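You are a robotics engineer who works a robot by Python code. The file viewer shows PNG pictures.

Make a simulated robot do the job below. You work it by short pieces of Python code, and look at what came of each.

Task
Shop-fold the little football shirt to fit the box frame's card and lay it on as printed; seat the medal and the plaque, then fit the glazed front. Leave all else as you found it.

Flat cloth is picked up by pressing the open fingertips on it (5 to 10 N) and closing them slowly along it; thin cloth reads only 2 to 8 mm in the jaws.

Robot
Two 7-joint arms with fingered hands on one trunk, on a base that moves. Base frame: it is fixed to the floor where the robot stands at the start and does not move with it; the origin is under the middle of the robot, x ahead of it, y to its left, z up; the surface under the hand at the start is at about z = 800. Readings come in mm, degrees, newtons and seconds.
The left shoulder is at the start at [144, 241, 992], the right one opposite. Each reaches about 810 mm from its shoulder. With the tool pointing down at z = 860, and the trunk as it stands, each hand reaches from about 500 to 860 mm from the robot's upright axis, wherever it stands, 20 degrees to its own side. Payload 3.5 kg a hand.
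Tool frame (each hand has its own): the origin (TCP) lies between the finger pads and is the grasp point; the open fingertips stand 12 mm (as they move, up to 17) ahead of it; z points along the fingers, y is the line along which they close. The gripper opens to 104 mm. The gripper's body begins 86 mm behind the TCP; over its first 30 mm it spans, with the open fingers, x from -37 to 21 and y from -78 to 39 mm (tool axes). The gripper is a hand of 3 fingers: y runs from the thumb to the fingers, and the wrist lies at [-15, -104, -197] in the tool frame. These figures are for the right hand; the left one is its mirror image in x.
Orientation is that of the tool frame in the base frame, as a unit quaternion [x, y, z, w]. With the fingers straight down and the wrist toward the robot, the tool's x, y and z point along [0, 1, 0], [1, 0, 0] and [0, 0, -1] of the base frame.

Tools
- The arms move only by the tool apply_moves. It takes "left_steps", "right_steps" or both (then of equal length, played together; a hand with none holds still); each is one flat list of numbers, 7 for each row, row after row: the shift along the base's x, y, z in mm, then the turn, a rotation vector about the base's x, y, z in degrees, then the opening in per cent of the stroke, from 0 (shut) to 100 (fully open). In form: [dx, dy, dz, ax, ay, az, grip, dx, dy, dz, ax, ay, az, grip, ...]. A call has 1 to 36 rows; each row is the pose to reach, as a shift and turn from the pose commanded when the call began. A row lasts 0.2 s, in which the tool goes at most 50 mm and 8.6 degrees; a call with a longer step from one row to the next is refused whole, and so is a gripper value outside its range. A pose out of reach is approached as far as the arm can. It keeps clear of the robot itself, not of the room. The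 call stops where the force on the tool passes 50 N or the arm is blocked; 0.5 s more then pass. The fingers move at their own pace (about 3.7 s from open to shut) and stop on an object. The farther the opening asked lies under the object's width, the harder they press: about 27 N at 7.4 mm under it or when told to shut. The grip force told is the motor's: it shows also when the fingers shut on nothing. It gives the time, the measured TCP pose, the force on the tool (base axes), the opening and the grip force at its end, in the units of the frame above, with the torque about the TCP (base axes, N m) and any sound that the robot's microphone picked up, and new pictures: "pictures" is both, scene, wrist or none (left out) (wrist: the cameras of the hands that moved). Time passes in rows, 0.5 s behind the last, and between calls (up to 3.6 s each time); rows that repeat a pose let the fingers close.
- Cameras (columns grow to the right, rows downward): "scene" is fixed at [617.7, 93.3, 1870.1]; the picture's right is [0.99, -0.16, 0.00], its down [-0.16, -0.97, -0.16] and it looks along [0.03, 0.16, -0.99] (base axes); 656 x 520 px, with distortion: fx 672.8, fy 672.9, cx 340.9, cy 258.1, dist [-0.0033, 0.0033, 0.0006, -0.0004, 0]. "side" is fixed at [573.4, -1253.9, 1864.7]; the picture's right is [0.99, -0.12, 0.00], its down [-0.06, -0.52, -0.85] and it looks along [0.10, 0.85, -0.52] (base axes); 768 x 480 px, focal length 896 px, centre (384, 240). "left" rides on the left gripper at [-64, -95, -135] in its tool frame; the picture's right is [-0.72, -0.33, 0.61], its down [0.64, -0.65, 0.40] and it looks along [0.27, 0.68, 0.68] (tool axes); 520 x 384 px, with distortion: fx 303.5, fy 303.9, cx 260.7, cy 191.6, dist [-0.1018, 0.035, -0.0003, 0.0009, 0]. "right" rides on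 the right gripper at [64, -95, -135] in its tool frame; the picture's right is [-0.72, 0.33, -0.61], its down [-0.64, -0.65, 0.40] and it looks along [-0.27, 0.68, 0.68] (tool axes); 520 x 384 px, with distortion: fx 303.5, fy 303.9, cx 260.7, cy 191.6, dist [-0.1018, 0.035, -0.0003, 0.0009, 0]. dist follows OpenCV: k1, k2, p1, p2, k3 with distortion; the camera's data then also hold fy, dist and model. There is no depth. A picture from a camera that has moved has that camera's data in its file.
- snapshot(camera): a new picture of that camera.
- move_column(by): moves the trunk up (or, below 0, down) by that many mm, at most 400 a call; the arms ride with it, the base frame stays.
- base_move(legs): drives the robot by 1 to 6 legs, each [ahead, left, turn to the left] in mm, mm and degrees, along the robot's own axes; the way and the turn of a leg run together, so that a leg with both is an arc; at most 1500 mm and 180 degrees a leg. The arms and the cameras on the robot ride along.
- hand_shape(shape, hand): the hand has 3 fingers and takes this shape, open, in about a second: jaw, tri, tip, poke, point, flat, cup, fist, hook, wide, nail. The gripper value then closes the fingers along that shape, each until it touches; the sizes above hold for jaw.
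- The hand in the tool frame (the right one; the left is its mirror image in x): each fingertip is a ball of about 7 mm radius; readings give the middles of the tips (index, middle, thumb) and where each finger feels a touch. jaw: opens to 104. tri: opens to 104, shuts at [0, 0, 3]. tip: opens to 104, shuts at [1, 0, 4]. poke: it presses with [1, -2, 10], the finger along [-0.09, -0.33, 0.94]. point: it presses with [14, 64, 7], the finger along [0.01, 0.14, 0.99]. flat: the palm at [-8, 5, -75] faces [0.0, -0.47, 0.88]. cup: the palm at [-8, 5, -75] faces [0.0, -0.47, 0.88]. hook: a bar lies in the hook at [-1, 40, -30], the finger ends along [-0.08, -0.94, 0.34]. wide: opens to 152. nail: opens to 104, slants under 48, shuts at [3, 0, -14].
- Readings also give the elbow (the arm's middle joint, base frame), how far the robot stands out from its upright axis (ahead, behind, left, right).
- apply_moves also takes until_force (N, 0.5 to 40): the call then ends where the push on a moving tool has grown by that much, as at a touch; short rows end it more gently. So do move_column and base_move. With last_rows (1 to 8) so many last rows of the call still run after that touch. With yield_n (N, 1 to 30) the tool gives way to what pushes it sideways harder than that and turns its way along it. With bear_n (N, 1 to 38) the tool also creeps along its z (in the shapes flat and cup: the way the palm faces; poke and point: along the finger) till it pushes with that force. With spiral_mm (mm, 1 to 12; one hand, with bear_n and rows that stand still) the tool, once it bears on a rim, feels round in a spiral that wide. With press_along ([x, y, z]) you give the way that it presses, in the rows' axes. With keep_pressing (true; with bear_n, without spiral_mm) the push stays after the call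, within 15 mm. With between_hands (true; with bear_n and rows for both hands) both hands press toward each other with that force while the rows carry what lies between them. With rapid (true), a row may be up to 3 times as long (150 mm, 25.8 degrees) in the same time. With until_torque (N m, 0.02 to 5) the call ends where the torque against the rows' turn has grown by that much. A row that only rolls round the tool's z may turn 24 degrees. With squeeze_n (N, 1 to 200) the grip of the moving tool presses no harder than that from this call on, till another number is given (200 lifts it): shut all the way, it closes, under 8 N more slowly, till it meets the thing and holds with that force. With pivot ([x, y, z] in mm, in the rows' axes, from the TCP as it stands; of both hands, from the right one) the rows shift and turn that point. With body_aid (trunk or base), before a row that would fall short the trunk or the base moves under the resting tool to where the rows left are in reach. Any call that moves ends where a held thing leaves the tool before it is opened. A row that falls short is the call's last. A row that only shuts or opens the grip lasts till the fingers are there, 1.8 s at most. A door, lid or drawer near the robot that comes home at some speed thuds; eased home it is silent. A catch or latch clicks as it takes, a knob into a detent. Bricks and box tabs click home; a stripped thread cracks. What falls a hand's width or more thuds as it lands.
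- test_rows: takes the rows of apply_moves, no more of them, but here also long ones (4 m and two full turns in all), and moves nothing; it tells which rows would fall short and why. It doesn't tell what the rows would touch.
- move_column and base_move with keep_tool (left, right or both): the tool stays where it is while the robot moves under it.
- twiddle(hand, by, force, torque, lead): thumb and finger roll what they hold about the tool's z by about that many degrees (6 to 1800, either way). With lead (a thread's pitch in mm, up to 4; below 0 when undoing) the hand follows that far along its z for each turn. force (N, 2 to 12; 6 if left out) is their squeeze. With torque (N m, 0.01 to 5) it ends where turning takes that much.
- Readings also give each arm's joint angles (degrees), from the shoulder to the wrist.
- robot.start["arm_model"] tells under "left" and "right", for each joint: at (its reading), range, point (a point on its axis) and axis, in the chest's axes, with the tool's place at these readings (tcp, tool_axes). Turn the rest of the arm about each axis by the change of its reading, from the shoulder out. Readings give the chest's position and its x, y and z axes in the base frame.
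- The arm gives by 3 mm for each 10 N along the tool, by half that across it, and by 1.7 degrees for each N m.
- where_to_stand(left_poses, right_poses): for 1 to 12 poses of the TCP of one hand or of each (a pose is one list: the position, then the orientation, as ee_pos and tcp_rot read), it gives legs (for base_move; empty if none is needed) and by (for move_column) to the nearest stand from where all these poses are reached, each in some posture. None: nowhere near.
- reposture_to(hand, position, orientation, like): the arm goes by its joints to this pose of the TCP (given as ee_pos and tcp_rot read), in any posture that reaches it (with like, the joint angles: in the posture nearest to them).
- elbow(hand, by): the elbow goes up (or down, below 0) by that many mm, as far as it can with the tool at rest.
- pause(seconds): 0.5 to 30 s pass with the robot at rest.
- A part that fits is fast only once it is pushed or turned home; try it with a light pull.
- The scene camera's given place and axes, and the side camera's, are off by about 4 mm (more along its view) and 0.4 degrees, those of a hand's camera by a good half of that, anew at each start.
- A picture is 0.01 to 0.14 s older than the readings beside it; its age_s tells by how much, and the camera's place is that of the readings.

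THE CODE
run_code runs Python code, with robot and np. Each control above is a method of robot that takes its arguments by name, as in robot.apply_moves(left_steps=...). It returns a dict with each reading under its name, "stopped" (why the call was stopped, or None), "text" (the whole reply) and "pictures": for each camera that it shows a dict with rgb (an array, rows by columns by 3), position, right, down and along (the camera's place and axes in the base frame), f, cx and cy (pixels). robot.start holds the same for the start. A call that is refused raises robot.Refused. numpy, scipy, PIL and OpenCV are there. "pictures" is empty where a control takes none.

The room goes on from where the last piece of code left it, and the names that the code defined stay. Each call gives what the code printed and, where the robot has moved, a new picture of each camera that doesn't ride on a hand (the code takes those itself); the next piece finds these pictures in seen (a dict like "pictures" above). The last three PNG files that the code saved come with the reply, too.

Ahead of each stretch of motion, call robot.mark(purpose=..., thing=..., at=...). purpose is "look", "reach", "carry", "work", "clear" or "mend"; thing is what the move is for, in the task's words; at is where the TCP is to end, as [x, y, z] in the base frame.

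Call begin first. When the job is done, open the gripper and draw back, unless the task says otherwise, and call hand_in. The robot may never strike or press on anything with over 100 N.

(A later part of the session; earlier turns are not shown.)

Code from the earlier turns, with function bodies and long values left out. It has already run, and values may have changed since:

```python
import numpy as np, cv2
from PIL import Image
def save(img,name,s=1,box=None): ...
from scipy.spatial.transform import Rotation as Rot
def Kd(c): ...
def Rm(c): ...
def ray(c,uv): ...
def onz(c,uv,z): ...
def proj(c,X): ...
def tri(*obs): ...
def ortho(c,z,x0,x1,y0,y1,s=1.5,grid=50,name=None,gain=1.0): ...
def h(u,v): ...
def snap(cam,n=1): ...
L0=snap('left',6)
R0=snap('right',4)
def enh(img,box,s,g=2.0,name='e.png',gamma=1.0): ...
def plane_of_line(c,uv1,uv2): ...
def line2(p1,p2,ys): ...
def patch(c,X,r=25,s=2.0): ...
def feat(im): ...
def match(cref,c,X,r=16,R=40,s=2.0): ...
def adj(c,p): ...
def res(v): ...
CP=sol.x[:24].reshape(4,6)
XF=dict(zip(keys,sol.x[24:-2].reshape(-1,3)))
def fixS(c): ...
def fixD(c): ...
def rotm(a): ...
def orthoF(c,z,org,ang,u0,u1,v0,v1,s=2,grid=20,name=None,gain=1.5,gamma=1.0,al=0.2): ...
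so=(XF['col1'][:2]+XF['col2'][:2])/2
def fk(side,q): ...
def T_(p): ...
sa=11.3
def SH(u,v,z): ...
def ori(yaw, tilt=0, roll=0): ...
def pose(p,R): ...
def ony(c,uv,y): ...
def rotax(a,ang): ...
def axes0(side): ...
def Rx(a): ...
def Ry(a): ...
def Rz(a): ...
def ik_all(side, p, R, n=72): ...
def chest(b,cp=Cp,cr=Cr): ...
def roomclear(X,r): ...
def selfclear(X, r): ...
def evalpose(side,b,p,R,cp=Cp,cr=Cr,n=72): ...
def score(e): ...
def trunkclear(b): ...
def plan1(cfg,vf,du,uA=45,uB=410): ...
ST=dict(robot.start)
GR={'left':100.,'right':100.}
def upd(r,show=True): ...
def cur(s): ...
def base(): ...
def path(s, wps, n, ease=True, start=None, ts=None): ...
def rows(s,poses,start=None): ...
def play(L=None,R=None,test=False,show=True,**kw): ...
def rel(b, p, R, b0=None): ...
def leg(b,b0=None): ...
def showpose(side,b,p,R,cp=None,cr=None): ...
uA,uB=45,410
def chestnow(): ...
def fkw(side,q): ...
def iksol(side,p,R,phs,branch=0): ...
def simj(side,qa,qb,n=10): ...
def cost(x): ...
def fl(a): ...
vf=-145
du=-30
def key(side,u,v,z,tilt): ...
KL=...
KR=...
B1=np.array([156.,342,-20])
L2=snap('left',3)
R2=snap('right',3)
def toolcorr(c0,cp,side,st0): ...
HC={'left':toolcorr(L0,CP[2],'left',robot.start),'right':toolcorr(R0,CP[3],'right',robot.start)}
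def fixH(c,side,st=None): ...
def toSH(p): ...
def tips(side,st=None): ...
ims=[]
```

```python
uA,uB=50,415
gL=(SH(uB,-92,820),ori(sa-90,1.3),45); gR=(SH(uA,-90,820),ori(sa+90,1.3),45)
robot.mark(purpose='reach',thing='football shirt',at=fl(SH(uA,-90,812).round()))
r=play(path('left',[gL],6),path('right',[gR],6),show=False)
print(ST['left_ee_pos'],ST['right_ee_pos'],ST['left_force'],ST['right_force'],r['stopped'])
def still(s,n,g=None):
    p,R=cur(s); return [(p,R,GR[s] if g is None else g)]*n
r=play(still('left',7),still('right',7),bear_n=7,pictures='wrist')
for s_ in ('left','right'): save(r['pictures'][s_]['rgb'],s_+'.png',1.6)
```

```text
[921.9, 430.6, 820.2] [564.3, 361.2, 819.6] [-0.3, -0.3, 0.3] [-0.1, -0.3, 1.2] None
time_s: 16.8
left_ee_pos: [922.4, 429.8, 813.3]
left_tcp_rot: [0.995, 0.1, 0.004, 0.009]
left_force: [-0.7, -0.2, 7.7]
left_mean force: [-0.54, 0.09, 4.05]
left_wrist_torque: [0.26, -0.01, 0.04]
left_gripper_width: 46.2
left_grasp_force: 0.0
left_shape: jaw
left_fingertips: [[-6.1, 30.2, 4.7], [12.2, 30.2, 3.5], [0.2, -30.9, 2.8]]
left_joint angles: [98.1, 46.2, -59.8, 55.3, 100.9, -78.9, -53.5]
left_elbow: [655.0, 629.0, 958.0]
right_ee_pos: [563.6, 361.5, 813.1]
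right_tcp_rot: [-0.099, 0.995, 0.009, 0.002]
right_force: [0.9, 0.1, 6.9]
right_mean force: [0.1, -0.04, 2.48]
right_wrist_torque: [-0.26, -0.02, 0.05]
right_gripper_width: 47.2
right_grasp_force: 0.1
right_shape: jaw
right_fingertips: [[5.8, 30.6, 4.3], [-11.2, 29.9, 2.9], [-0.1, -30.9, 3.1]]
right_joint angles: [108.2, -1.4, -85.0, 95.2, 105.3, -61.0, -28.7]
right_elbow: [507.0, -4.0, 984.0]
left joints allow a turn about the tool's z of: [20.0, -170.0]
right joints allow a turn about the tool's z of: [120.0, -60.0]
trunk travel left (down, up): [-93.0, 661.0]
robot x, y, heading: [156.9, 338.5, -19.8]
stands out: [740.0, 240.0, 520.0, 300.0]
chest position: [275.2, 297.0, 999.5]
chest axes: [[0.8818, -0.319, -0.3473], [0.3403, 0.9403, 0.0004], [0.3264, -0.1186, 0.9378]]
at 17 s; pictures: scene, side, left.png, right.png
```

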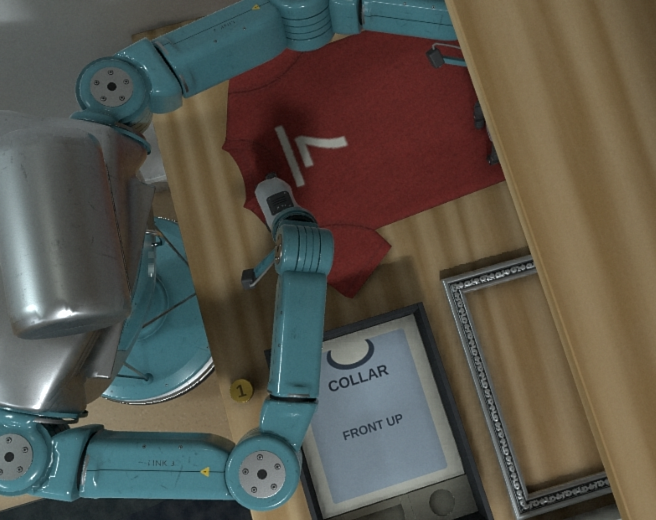

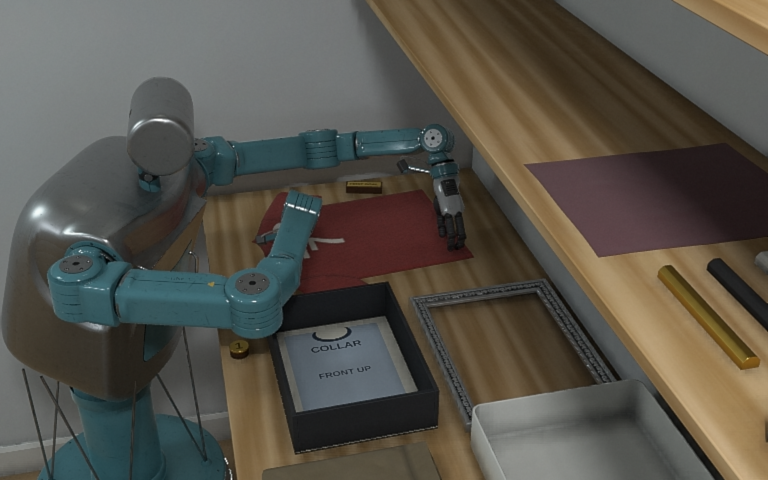

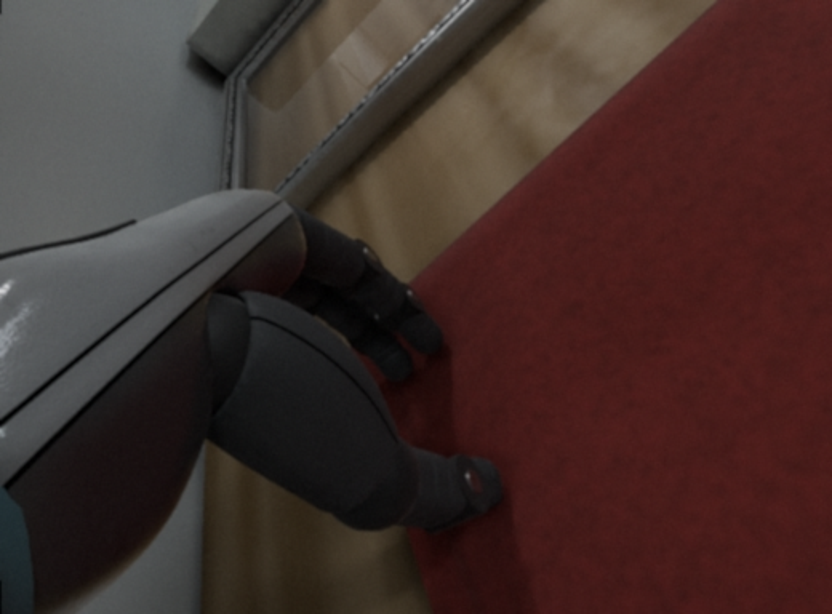

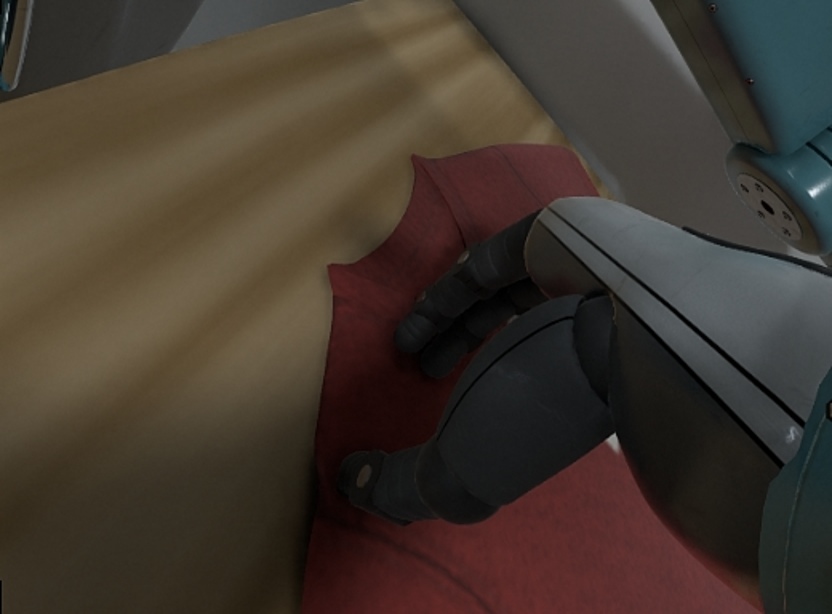

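```python
def brief(r=None):
    for s in ('left','right'):
        p,R=cur(s); M=R.as_matrix()
        print(s,p,'yaw %.1f tilt %.1f roll %.1f'%(np.degrees(np.arctan2(M[1,1],M[0,1])),np.degrees(np.arcsin(M[2,1])),np.degrees(np.arcsin(M[2,0]))),'F',ST[s+'_force'],'T',ST[s+'_wrist_torque'],'w',ST[s+'_gripper_width'],'gf',ST[s+'_grasp_force'],'el',ST[s+'_elbow'],'q',ST[s+'_joint angles'],'tips',ST[s+'_fingertips'])
    if r:
        std=('time_s','ee_pos','tcp_rot','_force','wrist_torque','gripper_width','_shape','fingertips:','joint angles','_elbow','trunk travel','stands out','chest ','joints allow','robot x')
        print('t',ST['time_s'],'stopped',r['stopped'],[l for l in r['text'].split('\n') if not any(k in l.split(':')[0]+':' for k in std)])
def turnby(s,n,dt,g=None,hold=0):
    p,R=cur(s); ax=R.as_matrix()[:,0]; y=R.as_matrix()[:,1]
    sg=np.sign(np.cross(ax,y)[2]); out=[(p,Rot.from_rotvec(ax*sg*np.radians(dt*(i+1)/n))*R,GR[s] if g is None else g) for i in range(n)]
    return out+[out[-1]]*hold
r=play(turnby('left',2,-3,hold=3),turnby('right',2,-3,hold=3),bear_n=8,show=False); brief(r)
```

```text
left [922.7 430.  813.2] yaw -78.7 tilt -0.9 roll 0.3 F [0.8, -0.5, 7.9] T [-0.2, 0.02, 0.02] w 46.5 gf 0.1 el [658.0, 623.0, 962.0] q [99.3, 45.0, -60.8, 54.1, 99.5, -80.2, -53.3] tips [[-6.1, 30.2, 4.7], [12.5, 31.1, 4.6], [-0.3, -32.4, 2.7]]
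right [563.8 362.7 813.6] yaw 101.4 tilt -0.9 roll -0.3 F [-0.6, -1.5, 8.1] T [0.32, -0.07, -0.06] w 45.9 gf 0.0 el [508.0, 3.0, 989.0] q [109.3, -2.7, -85.3, 94.3, 105.2, -62.1, -27.8] tips [[6.6, 30.3, 3.7], [-10.9, 30.1, 4.4], [-0.1, -30.9, 3.1]]
t 18.1 stopped None ['left_mean force: [0.17, -0.62, 6.97]', 'right_mean force: [-0.64, -1.13, 8.24]']
at 18 s; pictures: scene, side
```

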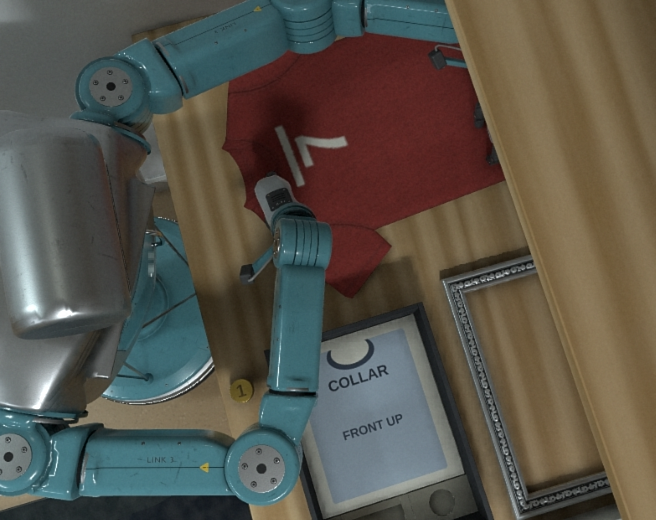

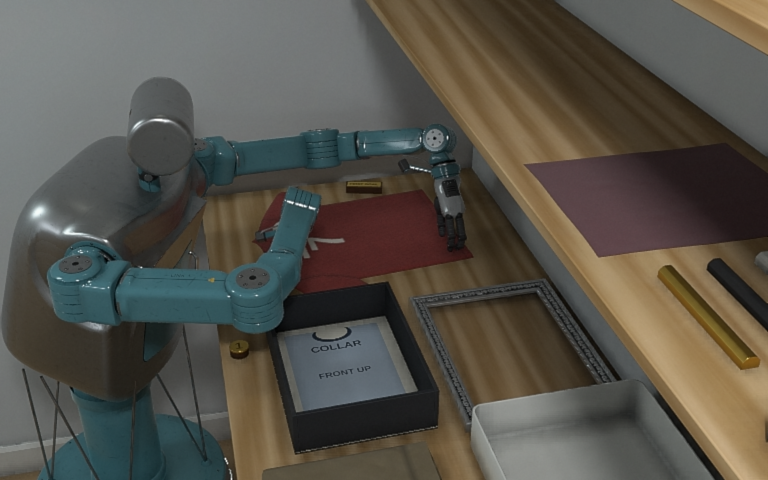

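```python
robot.mark(purpose='work',thing='football shirt',at=fl(cur('right')[0]))
def closing(s,dt,n=11):
    a=turnby(s,1,dt,hold=1); p,R,g=a[-1]
    return a+[(p,R,max(0,g*(1-(i+1)/n))) for i in range(n)]+[(p,R,0)]*3
r=play(closing('left',1.4),closing('right',1.6),bear_n=8,show=False,pictures='wrist'); brief(r)
for s_ in ('left','right'): enh(r['pictures'][s_]['rgb'],(0,0,520,384),2,2.0,s_+'.png')
```

```text
left [922.9 430.3 811.3] yaw -78.5 tilt -0.1 roll 0.2 F [0.9, 0.0, 7.9] T [-0.03, 0.0, 0.05] w 3.3 gf 26.7 el [657.0, 625.0, 959.0] q [98.5, 45.4, -60.0, 54.4, 99.9, -79.7, -53.5] tips [[-13.6, 6.3, 2.7], [11.0, 4.1, 2.3], [-2.3, -3.6, 0.5]]
right [564.  362.3 811.6] yaw 101.3 tilt 0.3 roll -0.1 F [0.5, 0.9, 8.7] T [0.03, -0.18, -0.08] w 8.2 gf 27.4 el [507.0, -2.0, 984.0] q [108.2, -1.8, -85.0, 94.9, 104.8, -61.4, -28.1] tips [[8.2, 8.5, 3.6], [-9.6, 9.3, 3.0], [1.8, -5.7, 1.3]]
t 24.4 stopped None ['left_mean force: [-0.08, -0.45, 7.74]', 'right_mean force: [-0.17, 0.17, 7.75]']
at 24 s; pictures: scene, side, left.png, right.png
```

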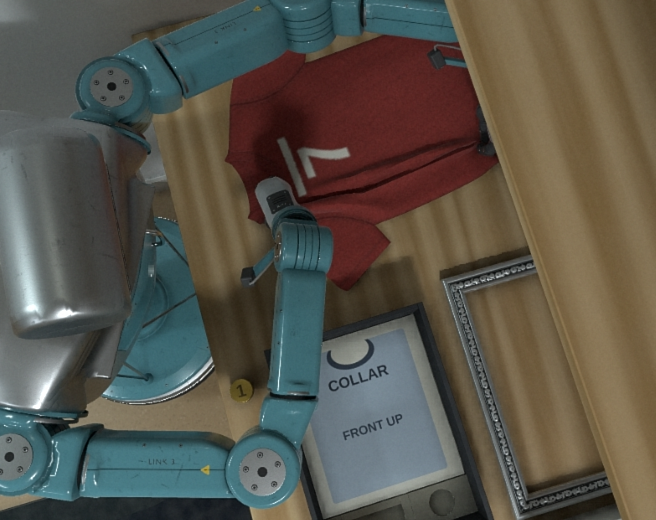

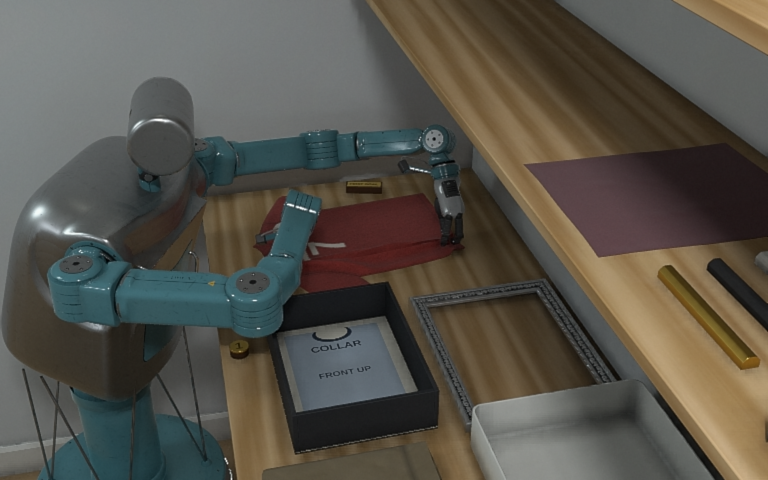

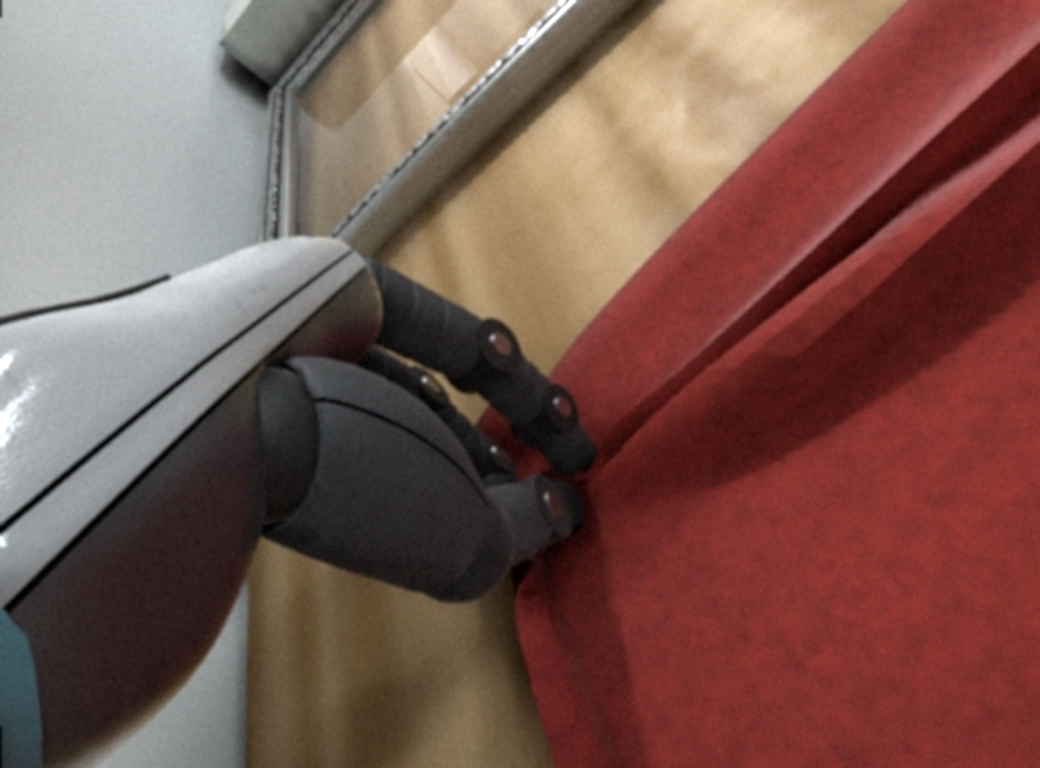

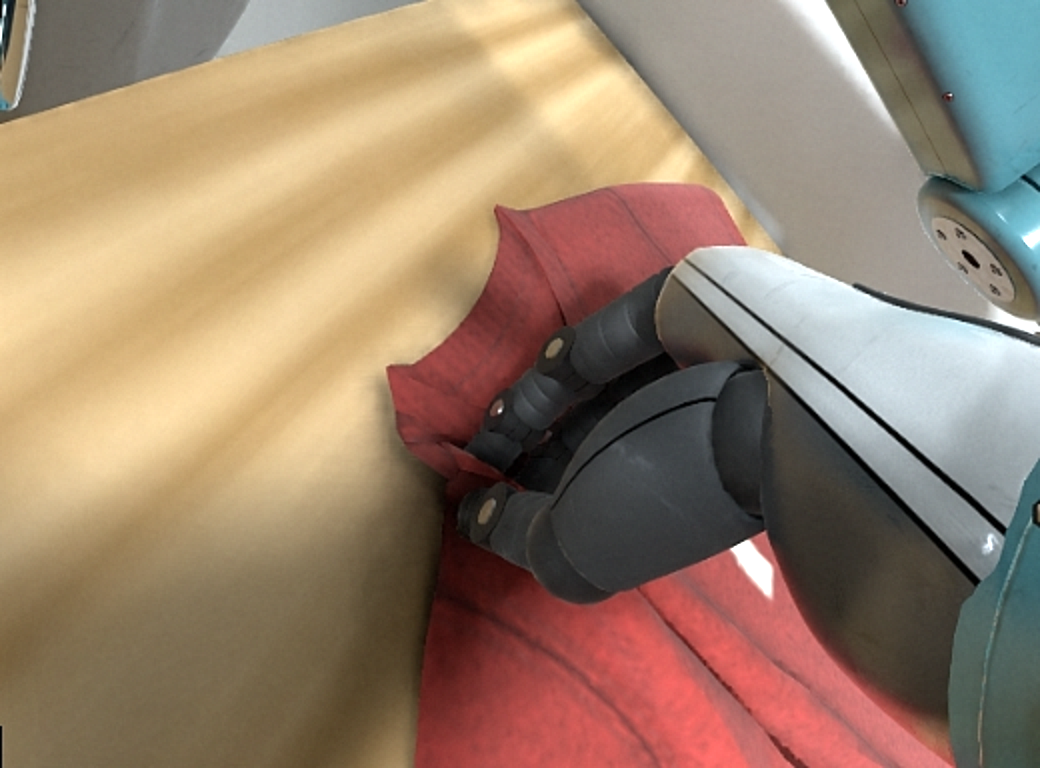

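```python
N0=cur('right')[0].copy();F0_=cur('left')[0].copy(); dNF=np.linalg.norm((F0_-N0)[:2]); phi0=np.degrees(np.arctan2(F0_[1]-N0[1],F0_[0]-N0[0])); print(dNF,phi0)
def ridge(Nxy,z,phi,tl,tr,ext=0,dz=0,g=0):
    e=np.array([np.cos(np.radians(phi)),np.sin(np.radians(phi))]); dy=phi-phi0
    return (np.r_[np.array(Nxy)+e*(dNF+ext),z+dz],ori(-78.6+dy,tl),g),(np.r_[Nxy,z],ori(101.3+dy,tr),g)
def both(keys,n,ease=True,**kw):
    pl,pr=cur('left'),cur('right'); K=[((pl[0],pl[1]),(pr[0],pr[1]))]+[(k[0],k[1]) for k in keys]
    d=[max(max(np.linalg.norm(K[i+1][j][0]-K[i][j][0])/50,np.degrees((K[i+1][j][1]*K[i][j][1].inv()).magnitude())/8.6) for j in (0,1))+1e-3 for i in range(len(keys))]
    ts=np.r_[0,np.cumsum(d)]/np.sum(d)
    return path('left',[k[0] for k in keys],n,ease,ts=ts),path('right',[k[1] for k in keys],n,ease,ts=ts)
def wr(r,g=2.0,s=1.6):
    for s_ in ('left','right'):
        if s_ in r['pictures']: enh(r['pictures'][s_]['rgb'],(0,0,520,384),s,g,s_+'.png')
robot.mark(purpose='work',thing='football shirt',at=fl([555,340,990]))
Lp,Rp=both([ridge(N0[:2],850,phi0,0,0),ridge([555,340],990,8.5,18,10)],14)
r=play(Lp,Rp,show=False,pictures='wrist'); brief(r); wr(r)
enh(snap('side',2)['rgb'],(180,40,520,330),3.5,1.8,'e1.png')
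```

```text
365.2851078267494 10.72853485525456
left [915.8 394.7 984.6] yaw -81.0 tilt 17.9 roll -0.1 F [-0.5, -0.2, -0.7] T [-0.04, -0.03, 0.01] w 1.3 gf 26.8 el [663.0, 611.0, 1014.0] q [111.2, 42.2, -49.7, 48.9, 107.3, -87.5, -50.1] tips [[-14.5, 6.9, 3.4], [11.4, 4.5, 2.0], [-1.5, -0.6, 0.7]]
right [555.3 339.2 986.4] yaw 99.1 tilt 9.5 roll 0.3 F [0.1, 0.2, 0.3] T [-0.08, -0.06, -0.03] w 6.9 gf 26.8 el [488.0, -34.0, 1070.0] q [123.6, 5.0, -71.7, 93.0, 125.8, -66.3, -27.4] tips [[9.7, 7.9, 3.2], [-9.6, 9.3, 3.0], [1.8, -5.7, 1.3]]
t 27.7 stopped None []
at 28 s; pictures: scene, side, left.png, right.png, e1.png
```

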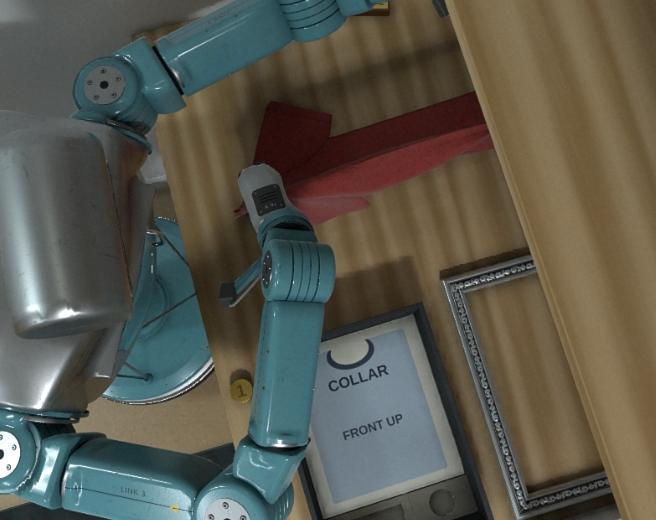

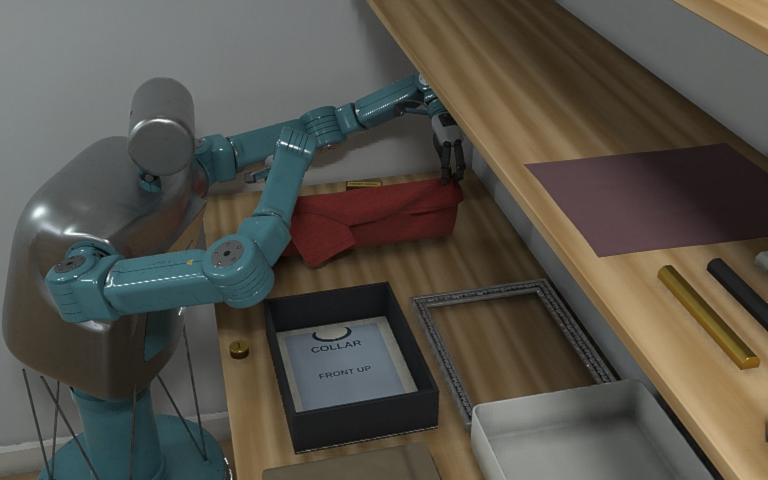

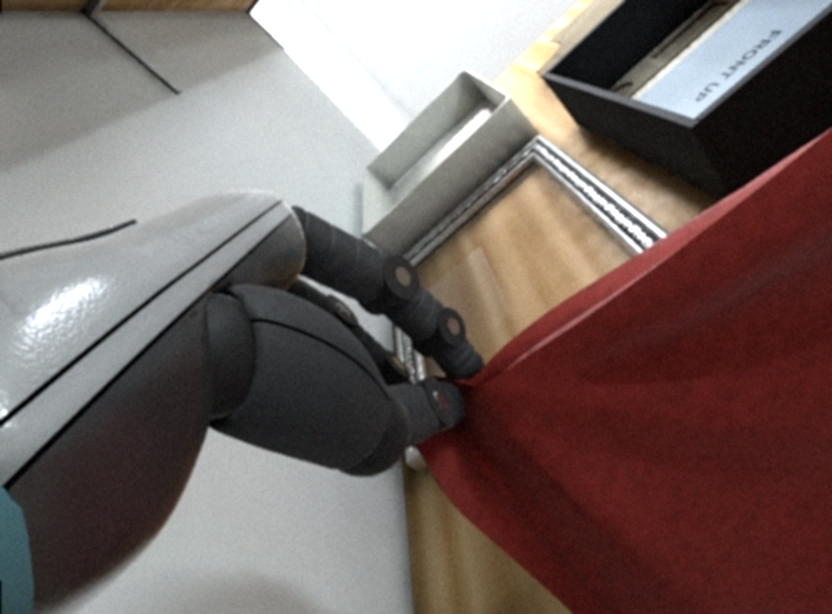

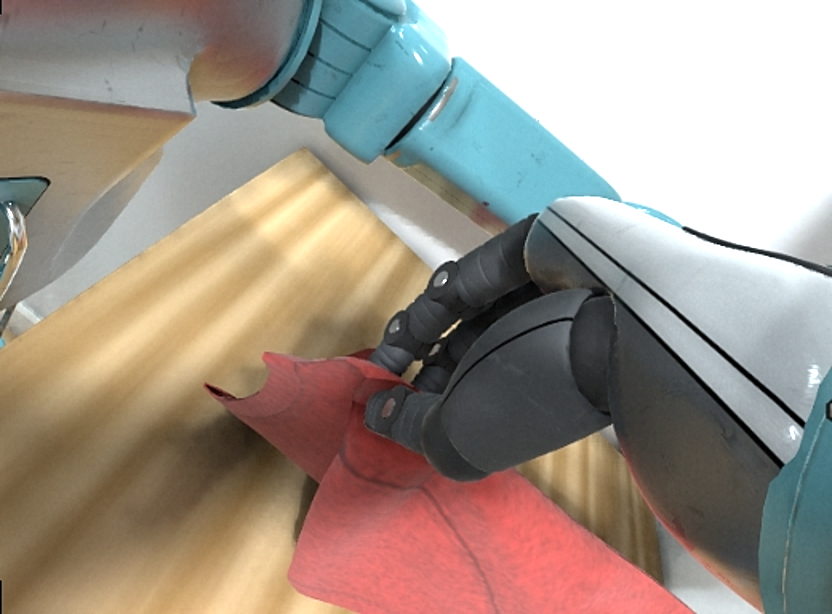

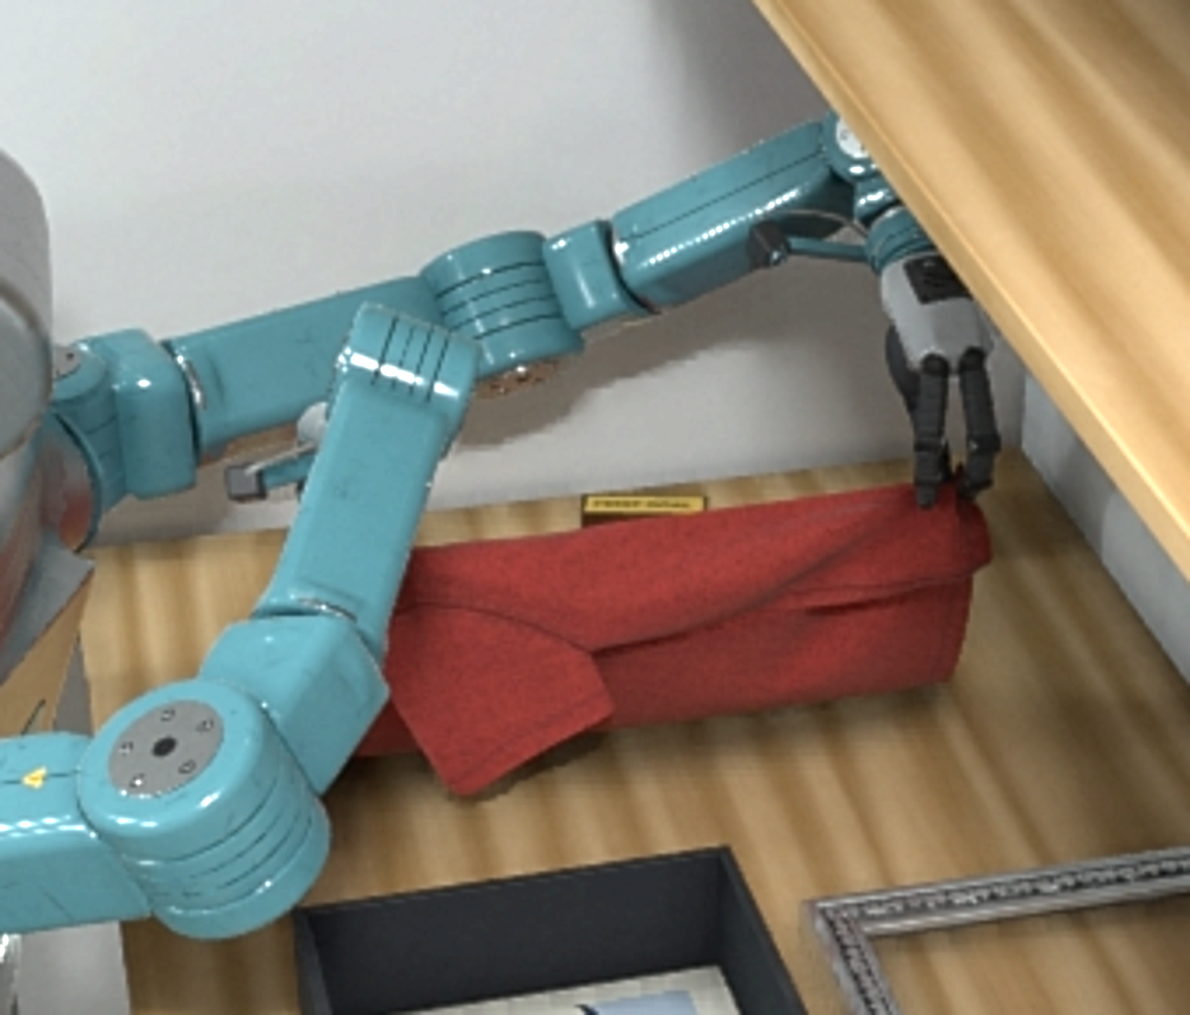

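```python
PH=5.0; Nf=np.array([548.,292]); evl=np.array([-np.sin(np.radians(PH)),np.cos(np.radians(PH))])
keys=[ridge(Nf+evl*12,1160,PH,38,20,ext=3)]
Lp,Rp=both(keys,14)
B=base(); showpose('left',B,*keys[0][0][:2]); play(Lp,Rp,test=True)
robot.mark(purpose='work',thing='football shirt',at=fl(keys[0][1][0]))
r=play(Lp,Rp,show=False,pictures='wrist'); brief(r); wr(r)
enh(snap('side',2)['rgb'],(180,0,520,330),3.2,1.8,'e1.png')
```

```text
left unreachable
left hand would fall short: row 11, 12, 13, 14 (row 11: the arm is stretched; short by 9.0 mm and 1.0 degrees; no clear posture reaches the last pose from here; it does with the base 100.0 mm ahead and 0.0 to the left; it does with the tool turned by [2.0, -24.0, 18.0] degrees about the base axes; with body_aid the robot looks for a place from which the rows are in reach)
left fingertips at the last pose, as now bent (base frame): [[900.0, 328.0, 1161.0], [926.0, 332.0, 1161.0], [913.0, 336.0, 1158.0]]
right fingertips at the last pose, as now bent (base frame): [[536.0, 311.0, 1160.0], [555.0, 315.0, 1160.0], [545.0, 298.0, 1157.0]]
left [ 913.2  346.3 1126.6] yaw -83.6 tilt 34.3 roll -0.0 F [-1.5, -0.4, -0.3] T [0.01, -0.09, 0.17] w 1.3 gf 27.1 el [650.0, 528.0, 1119.0] q [132.9, 24.0, -44.1, 9.7, 107.5, -93.2, -61.1] tips [[-14.5, 6.9, 3.4], [11.4, 4.5, 2.0], [-1.5, -0.6, 0.7]]
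right [ 548.4  309.1 1136.3] yaw 96.0 tilt 18.8 roll -0.3 F [-0.2, 0.6, 0.5] T [-0.18, -0.09, -0.06] w 6.9 gf 27.2 el [463.0, -44.0, 1123.0] q [133.4, 7.8, -59.7, 80.5, 136.6, -74.2, -25.7] tips [[10.5, 9.1, 3.4], [-9.6, 9.3, 3.0], [1.8, -5.7, 1.3]]
t 30.8 stopped None ['left hand out of reach, approached as far as the arm can: row 11 (row 11: the arm is stretched; short by 9.0 mm and 1.0 degrees)']
at 31 s; pictures: scene, side, left.png, right.png, e1.png
```

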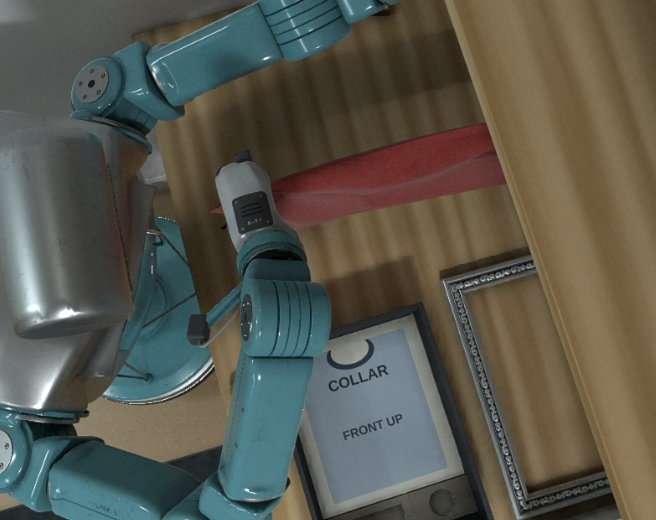

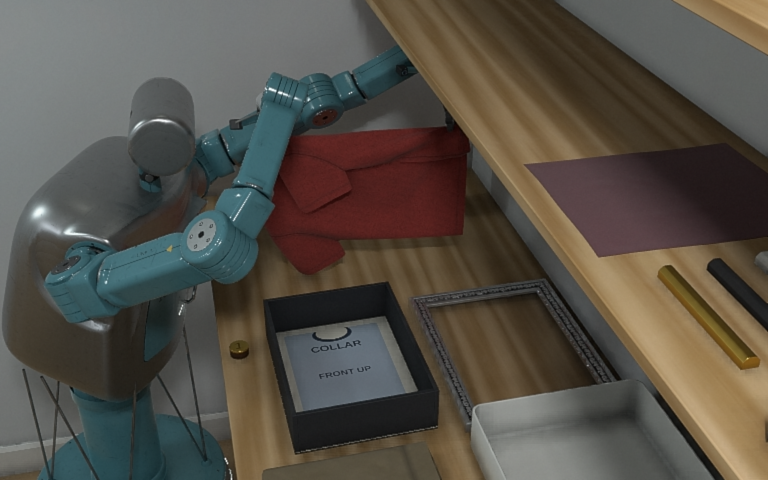

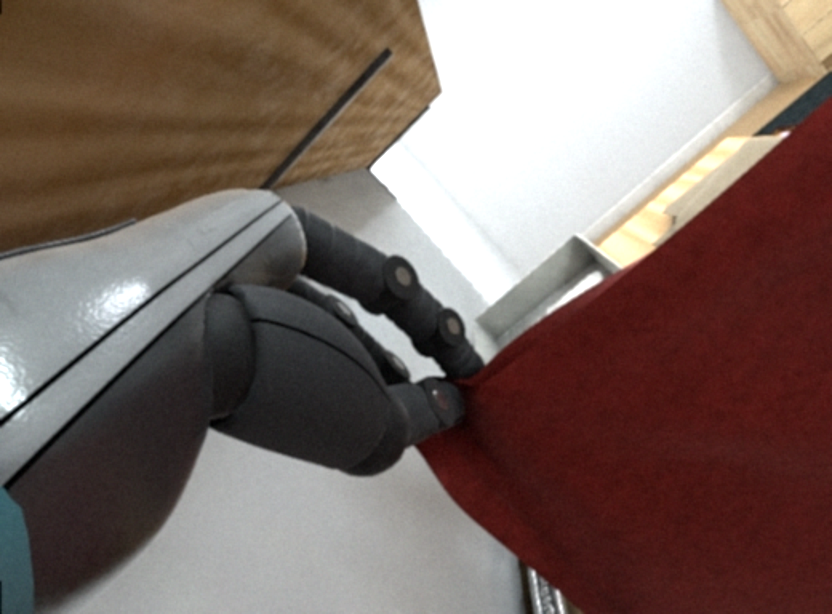

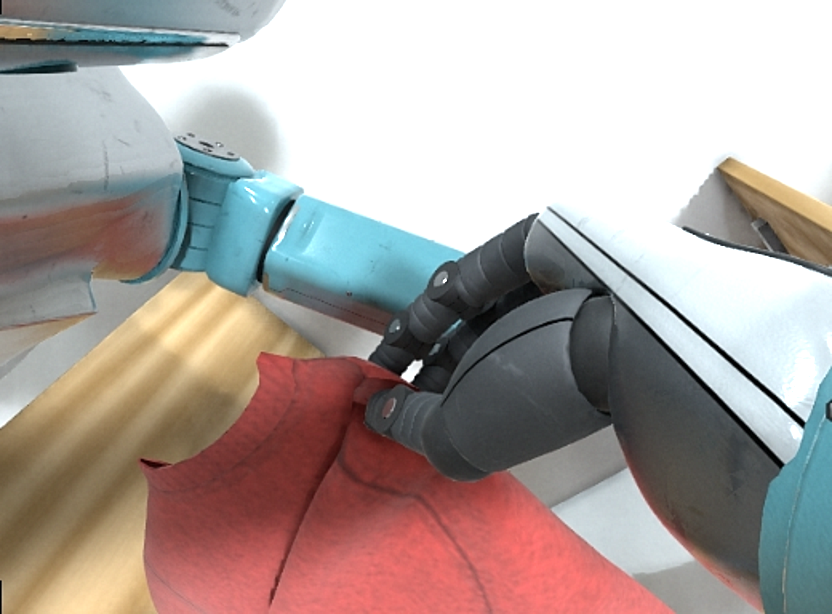

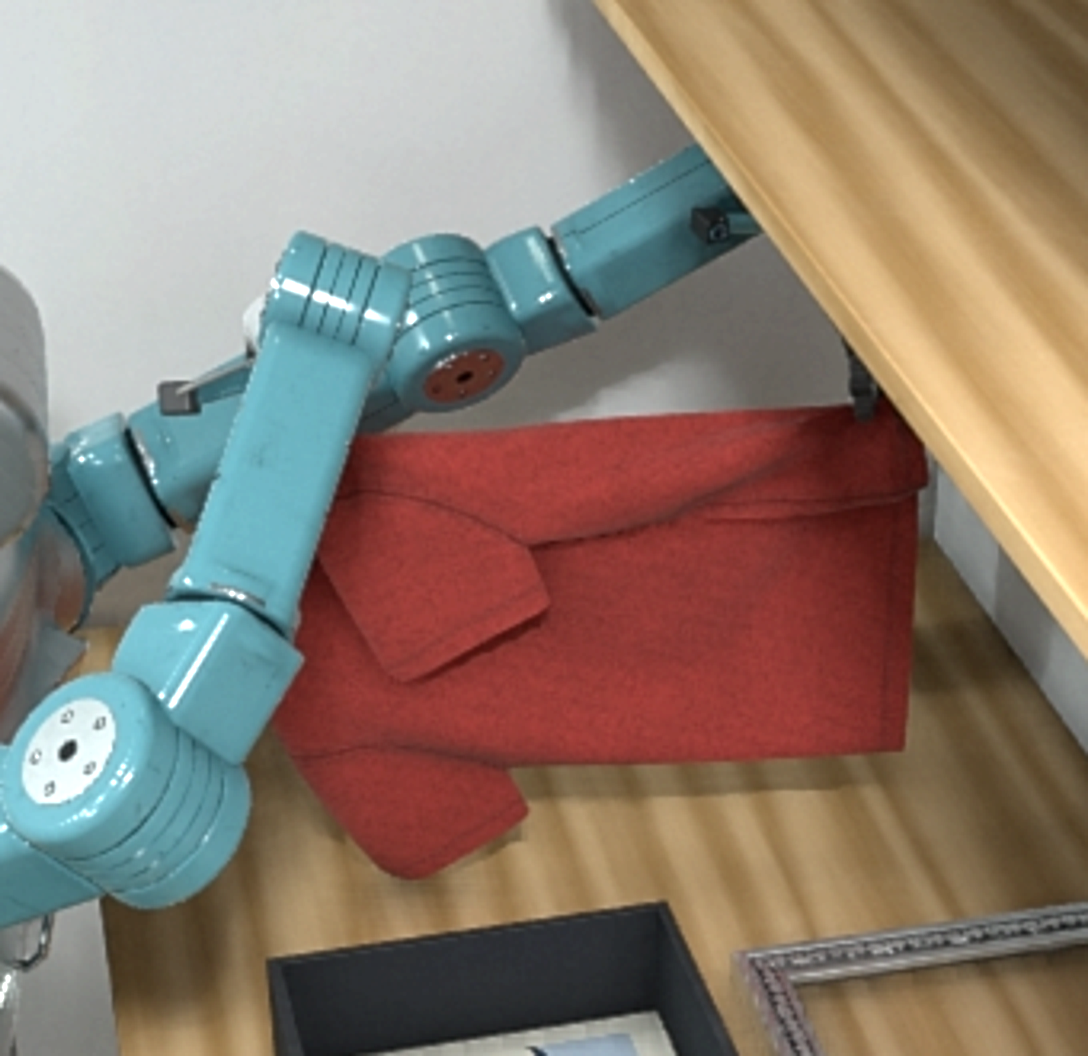

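```python
Dn=fixD(snap('side',3)); Sn=fixS(snap('scene',3))
def vortho(c,N,F,off,u0,u1,z0,z1,s=2,name=None,gain=1.8,grid=20):
    e=(F-N)[:2];e=e/np.linalg.norm(e);n=np.array([-e[1],e[0]])
    us=u0+(np.arange(int((u1-u0)*s))+.5)/s; zs=z1-(np.arange(int((z1-z0)*s))+.5)/s
    U,Z=np.meshgrid(us,zs); XY=N[:2]+U.ravel()[:,None]*e+off*n
    uv=proj(c,np.c_[XY,Z.ravel()])
    im=cv2.remap(c['rgb'],uv[:,0].reshape(U.shape).astype(np.float32),uv[:,1].reshape(U.shape).astype(np.float32),cv2.INTER_CUBIC)
    im=np.ascontiguousarray(np.clip(im*gain,0,255).astype(np.uint8)); ov=im.copy()
    gu=range(int(np.ceil(u0/grid))*grid,int(u1),grid); gv=range(int(np.ceil(z0/grid))*grid,int(z1),grid)
    for g in gu: u=int((g-u0)*s); cv2.line(ov,(u,0),(u,im.shape[0]),(0,255,255),1)
    for g in gv: v=int((z1-g)*s); cv2.line(ov,(0,v),(im.shape[1],v),(0,255,255),1)
    im=cv2.addWeighted(im,0.8,ov,0.2,0)
    for g in gu: cv2.putText(im,str(g),(int((g-u0)*s)+2,12),0,0.38,(255,255,0),1)
    for g in gv: cv2.putText(im,str(g),(2,int((z1-g)*s)-2),0,0.38,(255,255,0),1)
    if name: Image.fromarray(im).save(name)
    return im
vortho(Dn,cur('right')[0],cur('left')[0],0,-80,440,760,1180,2,'e1.png')
enh(Sn['rgb'],(190,80,520,280),3.5,1.8,'e2.png')
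```

```text
at 32 s; pictures: e1.png, e2.png
```

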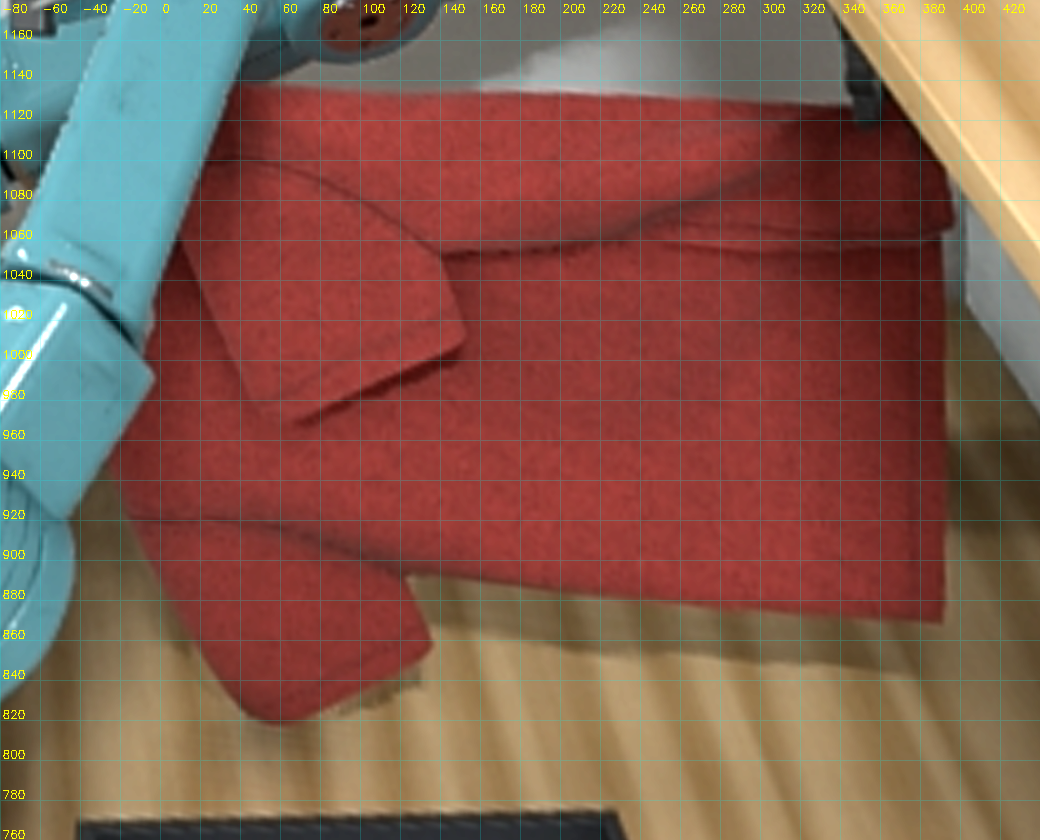

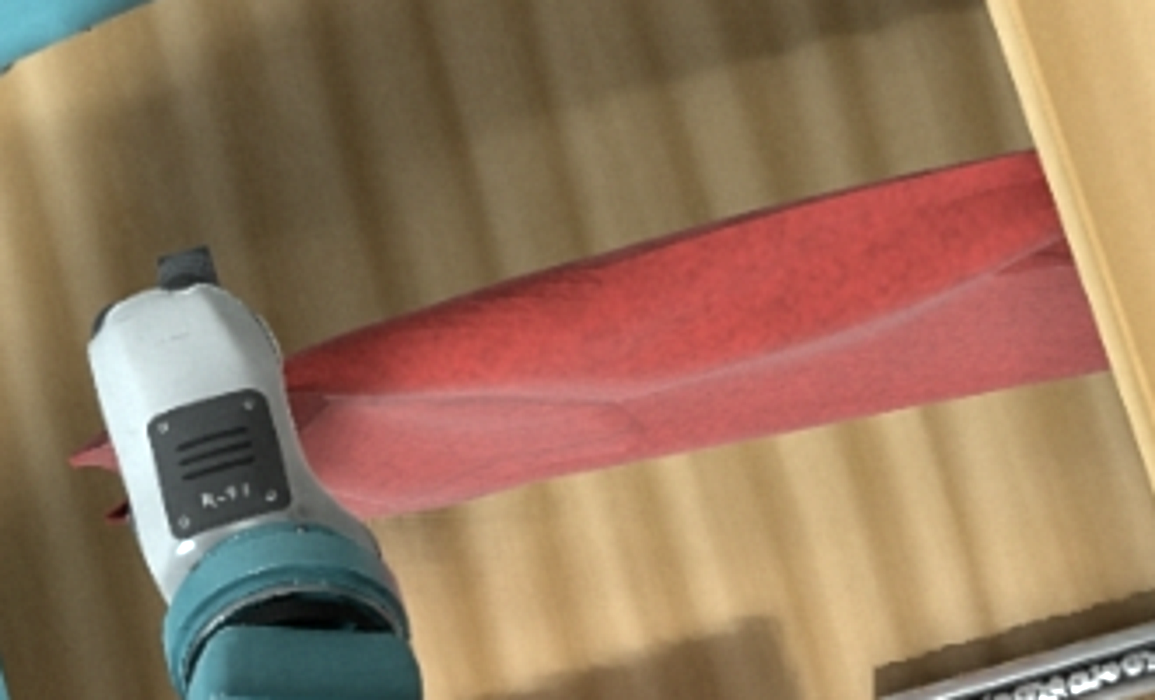

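```python
Nf=np.array([516.,292])
def ok(r): return 'every row is in reach' in r['text'] and 'short' not in r['text']
def quiet_test(L=None,R=None):
    a={}
    if L: a['left_steps']=rows('left',L)
    if R: a['right_steps']=rows('right',R)
    r=robot.test_rows(**a); 
    if not ok(r): print('TEST:',r['text'].split('fingertips')[0])
    return ok(r)
k0=ridge(Nf,1163,PH,38,20,ext=2)
kA=[ridge(Nf+evl*25,1143,PH,33,19,ext=2),ridge(Nf+evl*65,1115,PH,23,17,ext=2),ridge(Nf+evl*125,1058,PH,8,14,ext=2),ridge(Nf+evl*195,996,PH,-6,12,ext=2)]
kB=[ridge(Nf+evl*(190-d),801+H,PH,tl,tr,ext=2) for d,H,tl,tr in [(15,172,-10,14),(50,150,-14,17),(78,110,-18,20),(102,78,-20,20),(128,66,-20,20),(160,40,-20,20),(181,14,-20,20)]]
allk=[k0]+kA+kB
print(quiet_test([k[0] for k in allk],[k[1] for k in allk]))
B=base()
for k in (k0,kA[1],kA[3],kB[2],kB[-1]):
    showpose('left',B,*k[0][:2]); showpose('right',B,*k[1][:2])
```

```text
True
left [ 882.  324. 1163.] L 567 W [ 877.  528. 1254.] | 0:(20,35,121) 14:(25,35,126) 29:(30,35,130) 45:(34,35,133) 59:(34,35,134) 74:(28,35,134) 90:(22,35,133) 105:(15,35,131) 194:(6,35,101) 210:(13,35,97) 224:(9,35,94) 239:(5,35,92) 254:(3,35,92) 270:(2,35,93) 285:(2,35,96) 299:(4,35,100) 315:(6,35,105) 330:(10,35,110) 344:(15,35,116)
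right [ 516.  292. 1163.] L 469 W [ 547.  129. 1313.] | 45:(7,117,44) 59:(16,136,62) 74:(25,163,77) 90:(30,188,90) 105:(17,188,98) 119:(20,188,103) 135:(10,188,100) 149:(0,188,91)
left [ 876.  389. 1115.] L 567 W [ 874.  563. 1256.] | 0:(7,34,128) 14:(12,34,132) 29:(17,34,135) 45:(22,34,138) 59:(26,34,139) 74:(25,34,139) 90:(20,34,137) 105:(10,34,135) 194:(10,34,106) 210:(7,34,102) 224:(2,34,100) 344:(2,34,123)
right [ 510.  357. 1115.] L 455 W [ 541.  201. 1273.] | 59:(4,97,35) 74:(13,125,53) 90:(20,160,67) 105:(26,193,77) 119:(18,193,72) 135:(17,193,66) 149:(7,193,58)
left [865. 518. 996.] L 547 W [ 872.  603. 1203.] | 45:(6,47,151) 59:(13,37,153) 74:(18,33,153) 90:(18,36,150) 105:(11,45,147) 119:(5,61,142) 180:(0,86,113) 194:(13,86,107) 210:(11,86,101) 224:(5,86,97)
right [499. 486. 996.] L 459 W [ 528.  345. 1167.] | 90:(0,95,19) 105:(4,137,28) 119:(8,173,28) 135:(10,208,28) 149:(10,234,16) 165:(5,236,-7)
left [872. 436. 911.] L 529 W [ 883.  475. 1131.] | 45:(5,111,137) 59:(13,93,142) 74:(21,83,143) 90:(28,80,143) 105:(23,86,140) 119:(6,100,135) 210:(9,145,78) 224:(13,150,70) 239:(10,150,64) 254:(8,150,61) 270:(2,150,62)
right [506. 404. 911.] L 377 W [ 537.  240. 1061.] | 45:(6,-14,32) 59:(13,-15,51) 74:(19,-4,64) 90:(24,41,73) 105:(27,97,78) 119:(28,136,80) 135:(26,151,77) 149:(19,151,69) 165:(8,151,34)
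left [881. 333. 815.] L 542 W [ 893.  365. 1036.] | 14:(3,64,98) 29:(7,75,107) 45:(13,92,114) 59:(20,115,119) 74:(27,141,123) 90:(34,152,124) 105:(38,154,122) 119:(21,154,118) 135:(6,154,113) 224:(7,154,56) 239:(3,154,49) 254:(1,154,45) 270:(0,153,43) 285:(1,136,45) 299:(4,110,50) 315:(2,89,58)
right [515. 301. 815.] L 344 W [546. 138. 965.] | 14:(4,-32,27) 29:(16,-26,55) 45:(25,-21,79) 59:(25,-16,97) 74:(25,4,109) 90:(25,23,114) 105:(25,33,114) 119:(25,33,110) 135:(25,33,101) 149:(14,33,88) 165:(5,33,70)
at 32 s; pictures: scene, side
```

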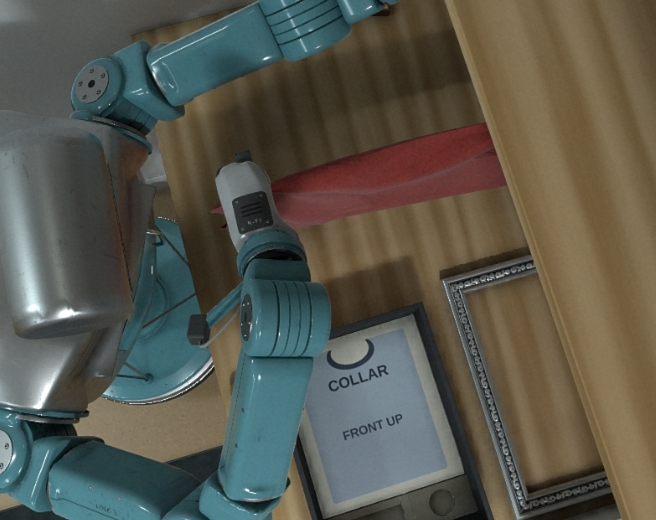

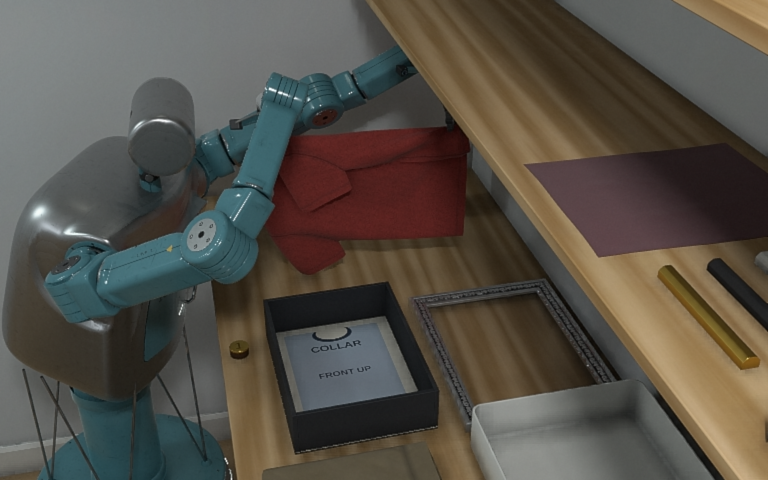

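```python
Lp,Rp=both([k0],6)
robot.mark(purpose='work',thing='football shirt',at=fl(k0[1][0]))
if quiet_test(Lp,Rp):
    r=play(Lp,Rp,show=False); brief(r); print(k0[0][0],k0[1][0])
    Dn=fixD(snap('side',2)); vortho(Dn,cur('right')[0],cur('left')[0],0,-80,440,760,1200,2,'e1.png')
```

```text
left [ 881.2  324.1 1163.4] yaw -84.1 tilt 38.0 roll -0.3 F [-1.5, -0.8, -0.2] T [0.06, -0.09, 0.17] w 1.3 gf 26.9 el [660.0, 569.0, 1081.0] q [125.7, 32.8, -44.6, 39.4, 115.0, -84.4, -43.4] tips [[-14.5, 6.9, 3.4], [11.4, 4.5, 2.0], [-1.5, -0.6, 0.7]]
right [ 515.2  291.8 1162.8] yaw 95.7 tilt 20.1 roll 0.3 F [-0.2, 0.5, 0.0] T [-0.08, -0.08, -0.06] w 6.9 gf 26.7 el [449.0, -62.0, 1132.0] q [135.2, 11.7, -56.3, 84.5, 139.1, -74.8, -21.0] tips [[10.5, 9.1, 3.4], [-9.6, 9.3, 3.0], [1.8, -5.7, 1.3]]
t 33.4 stopped None []
[ 881.88747711  324.01100637 1163.        ] [ 516.  292. 1163.]
at 33 s; pictures: scene, side, e1.png
```

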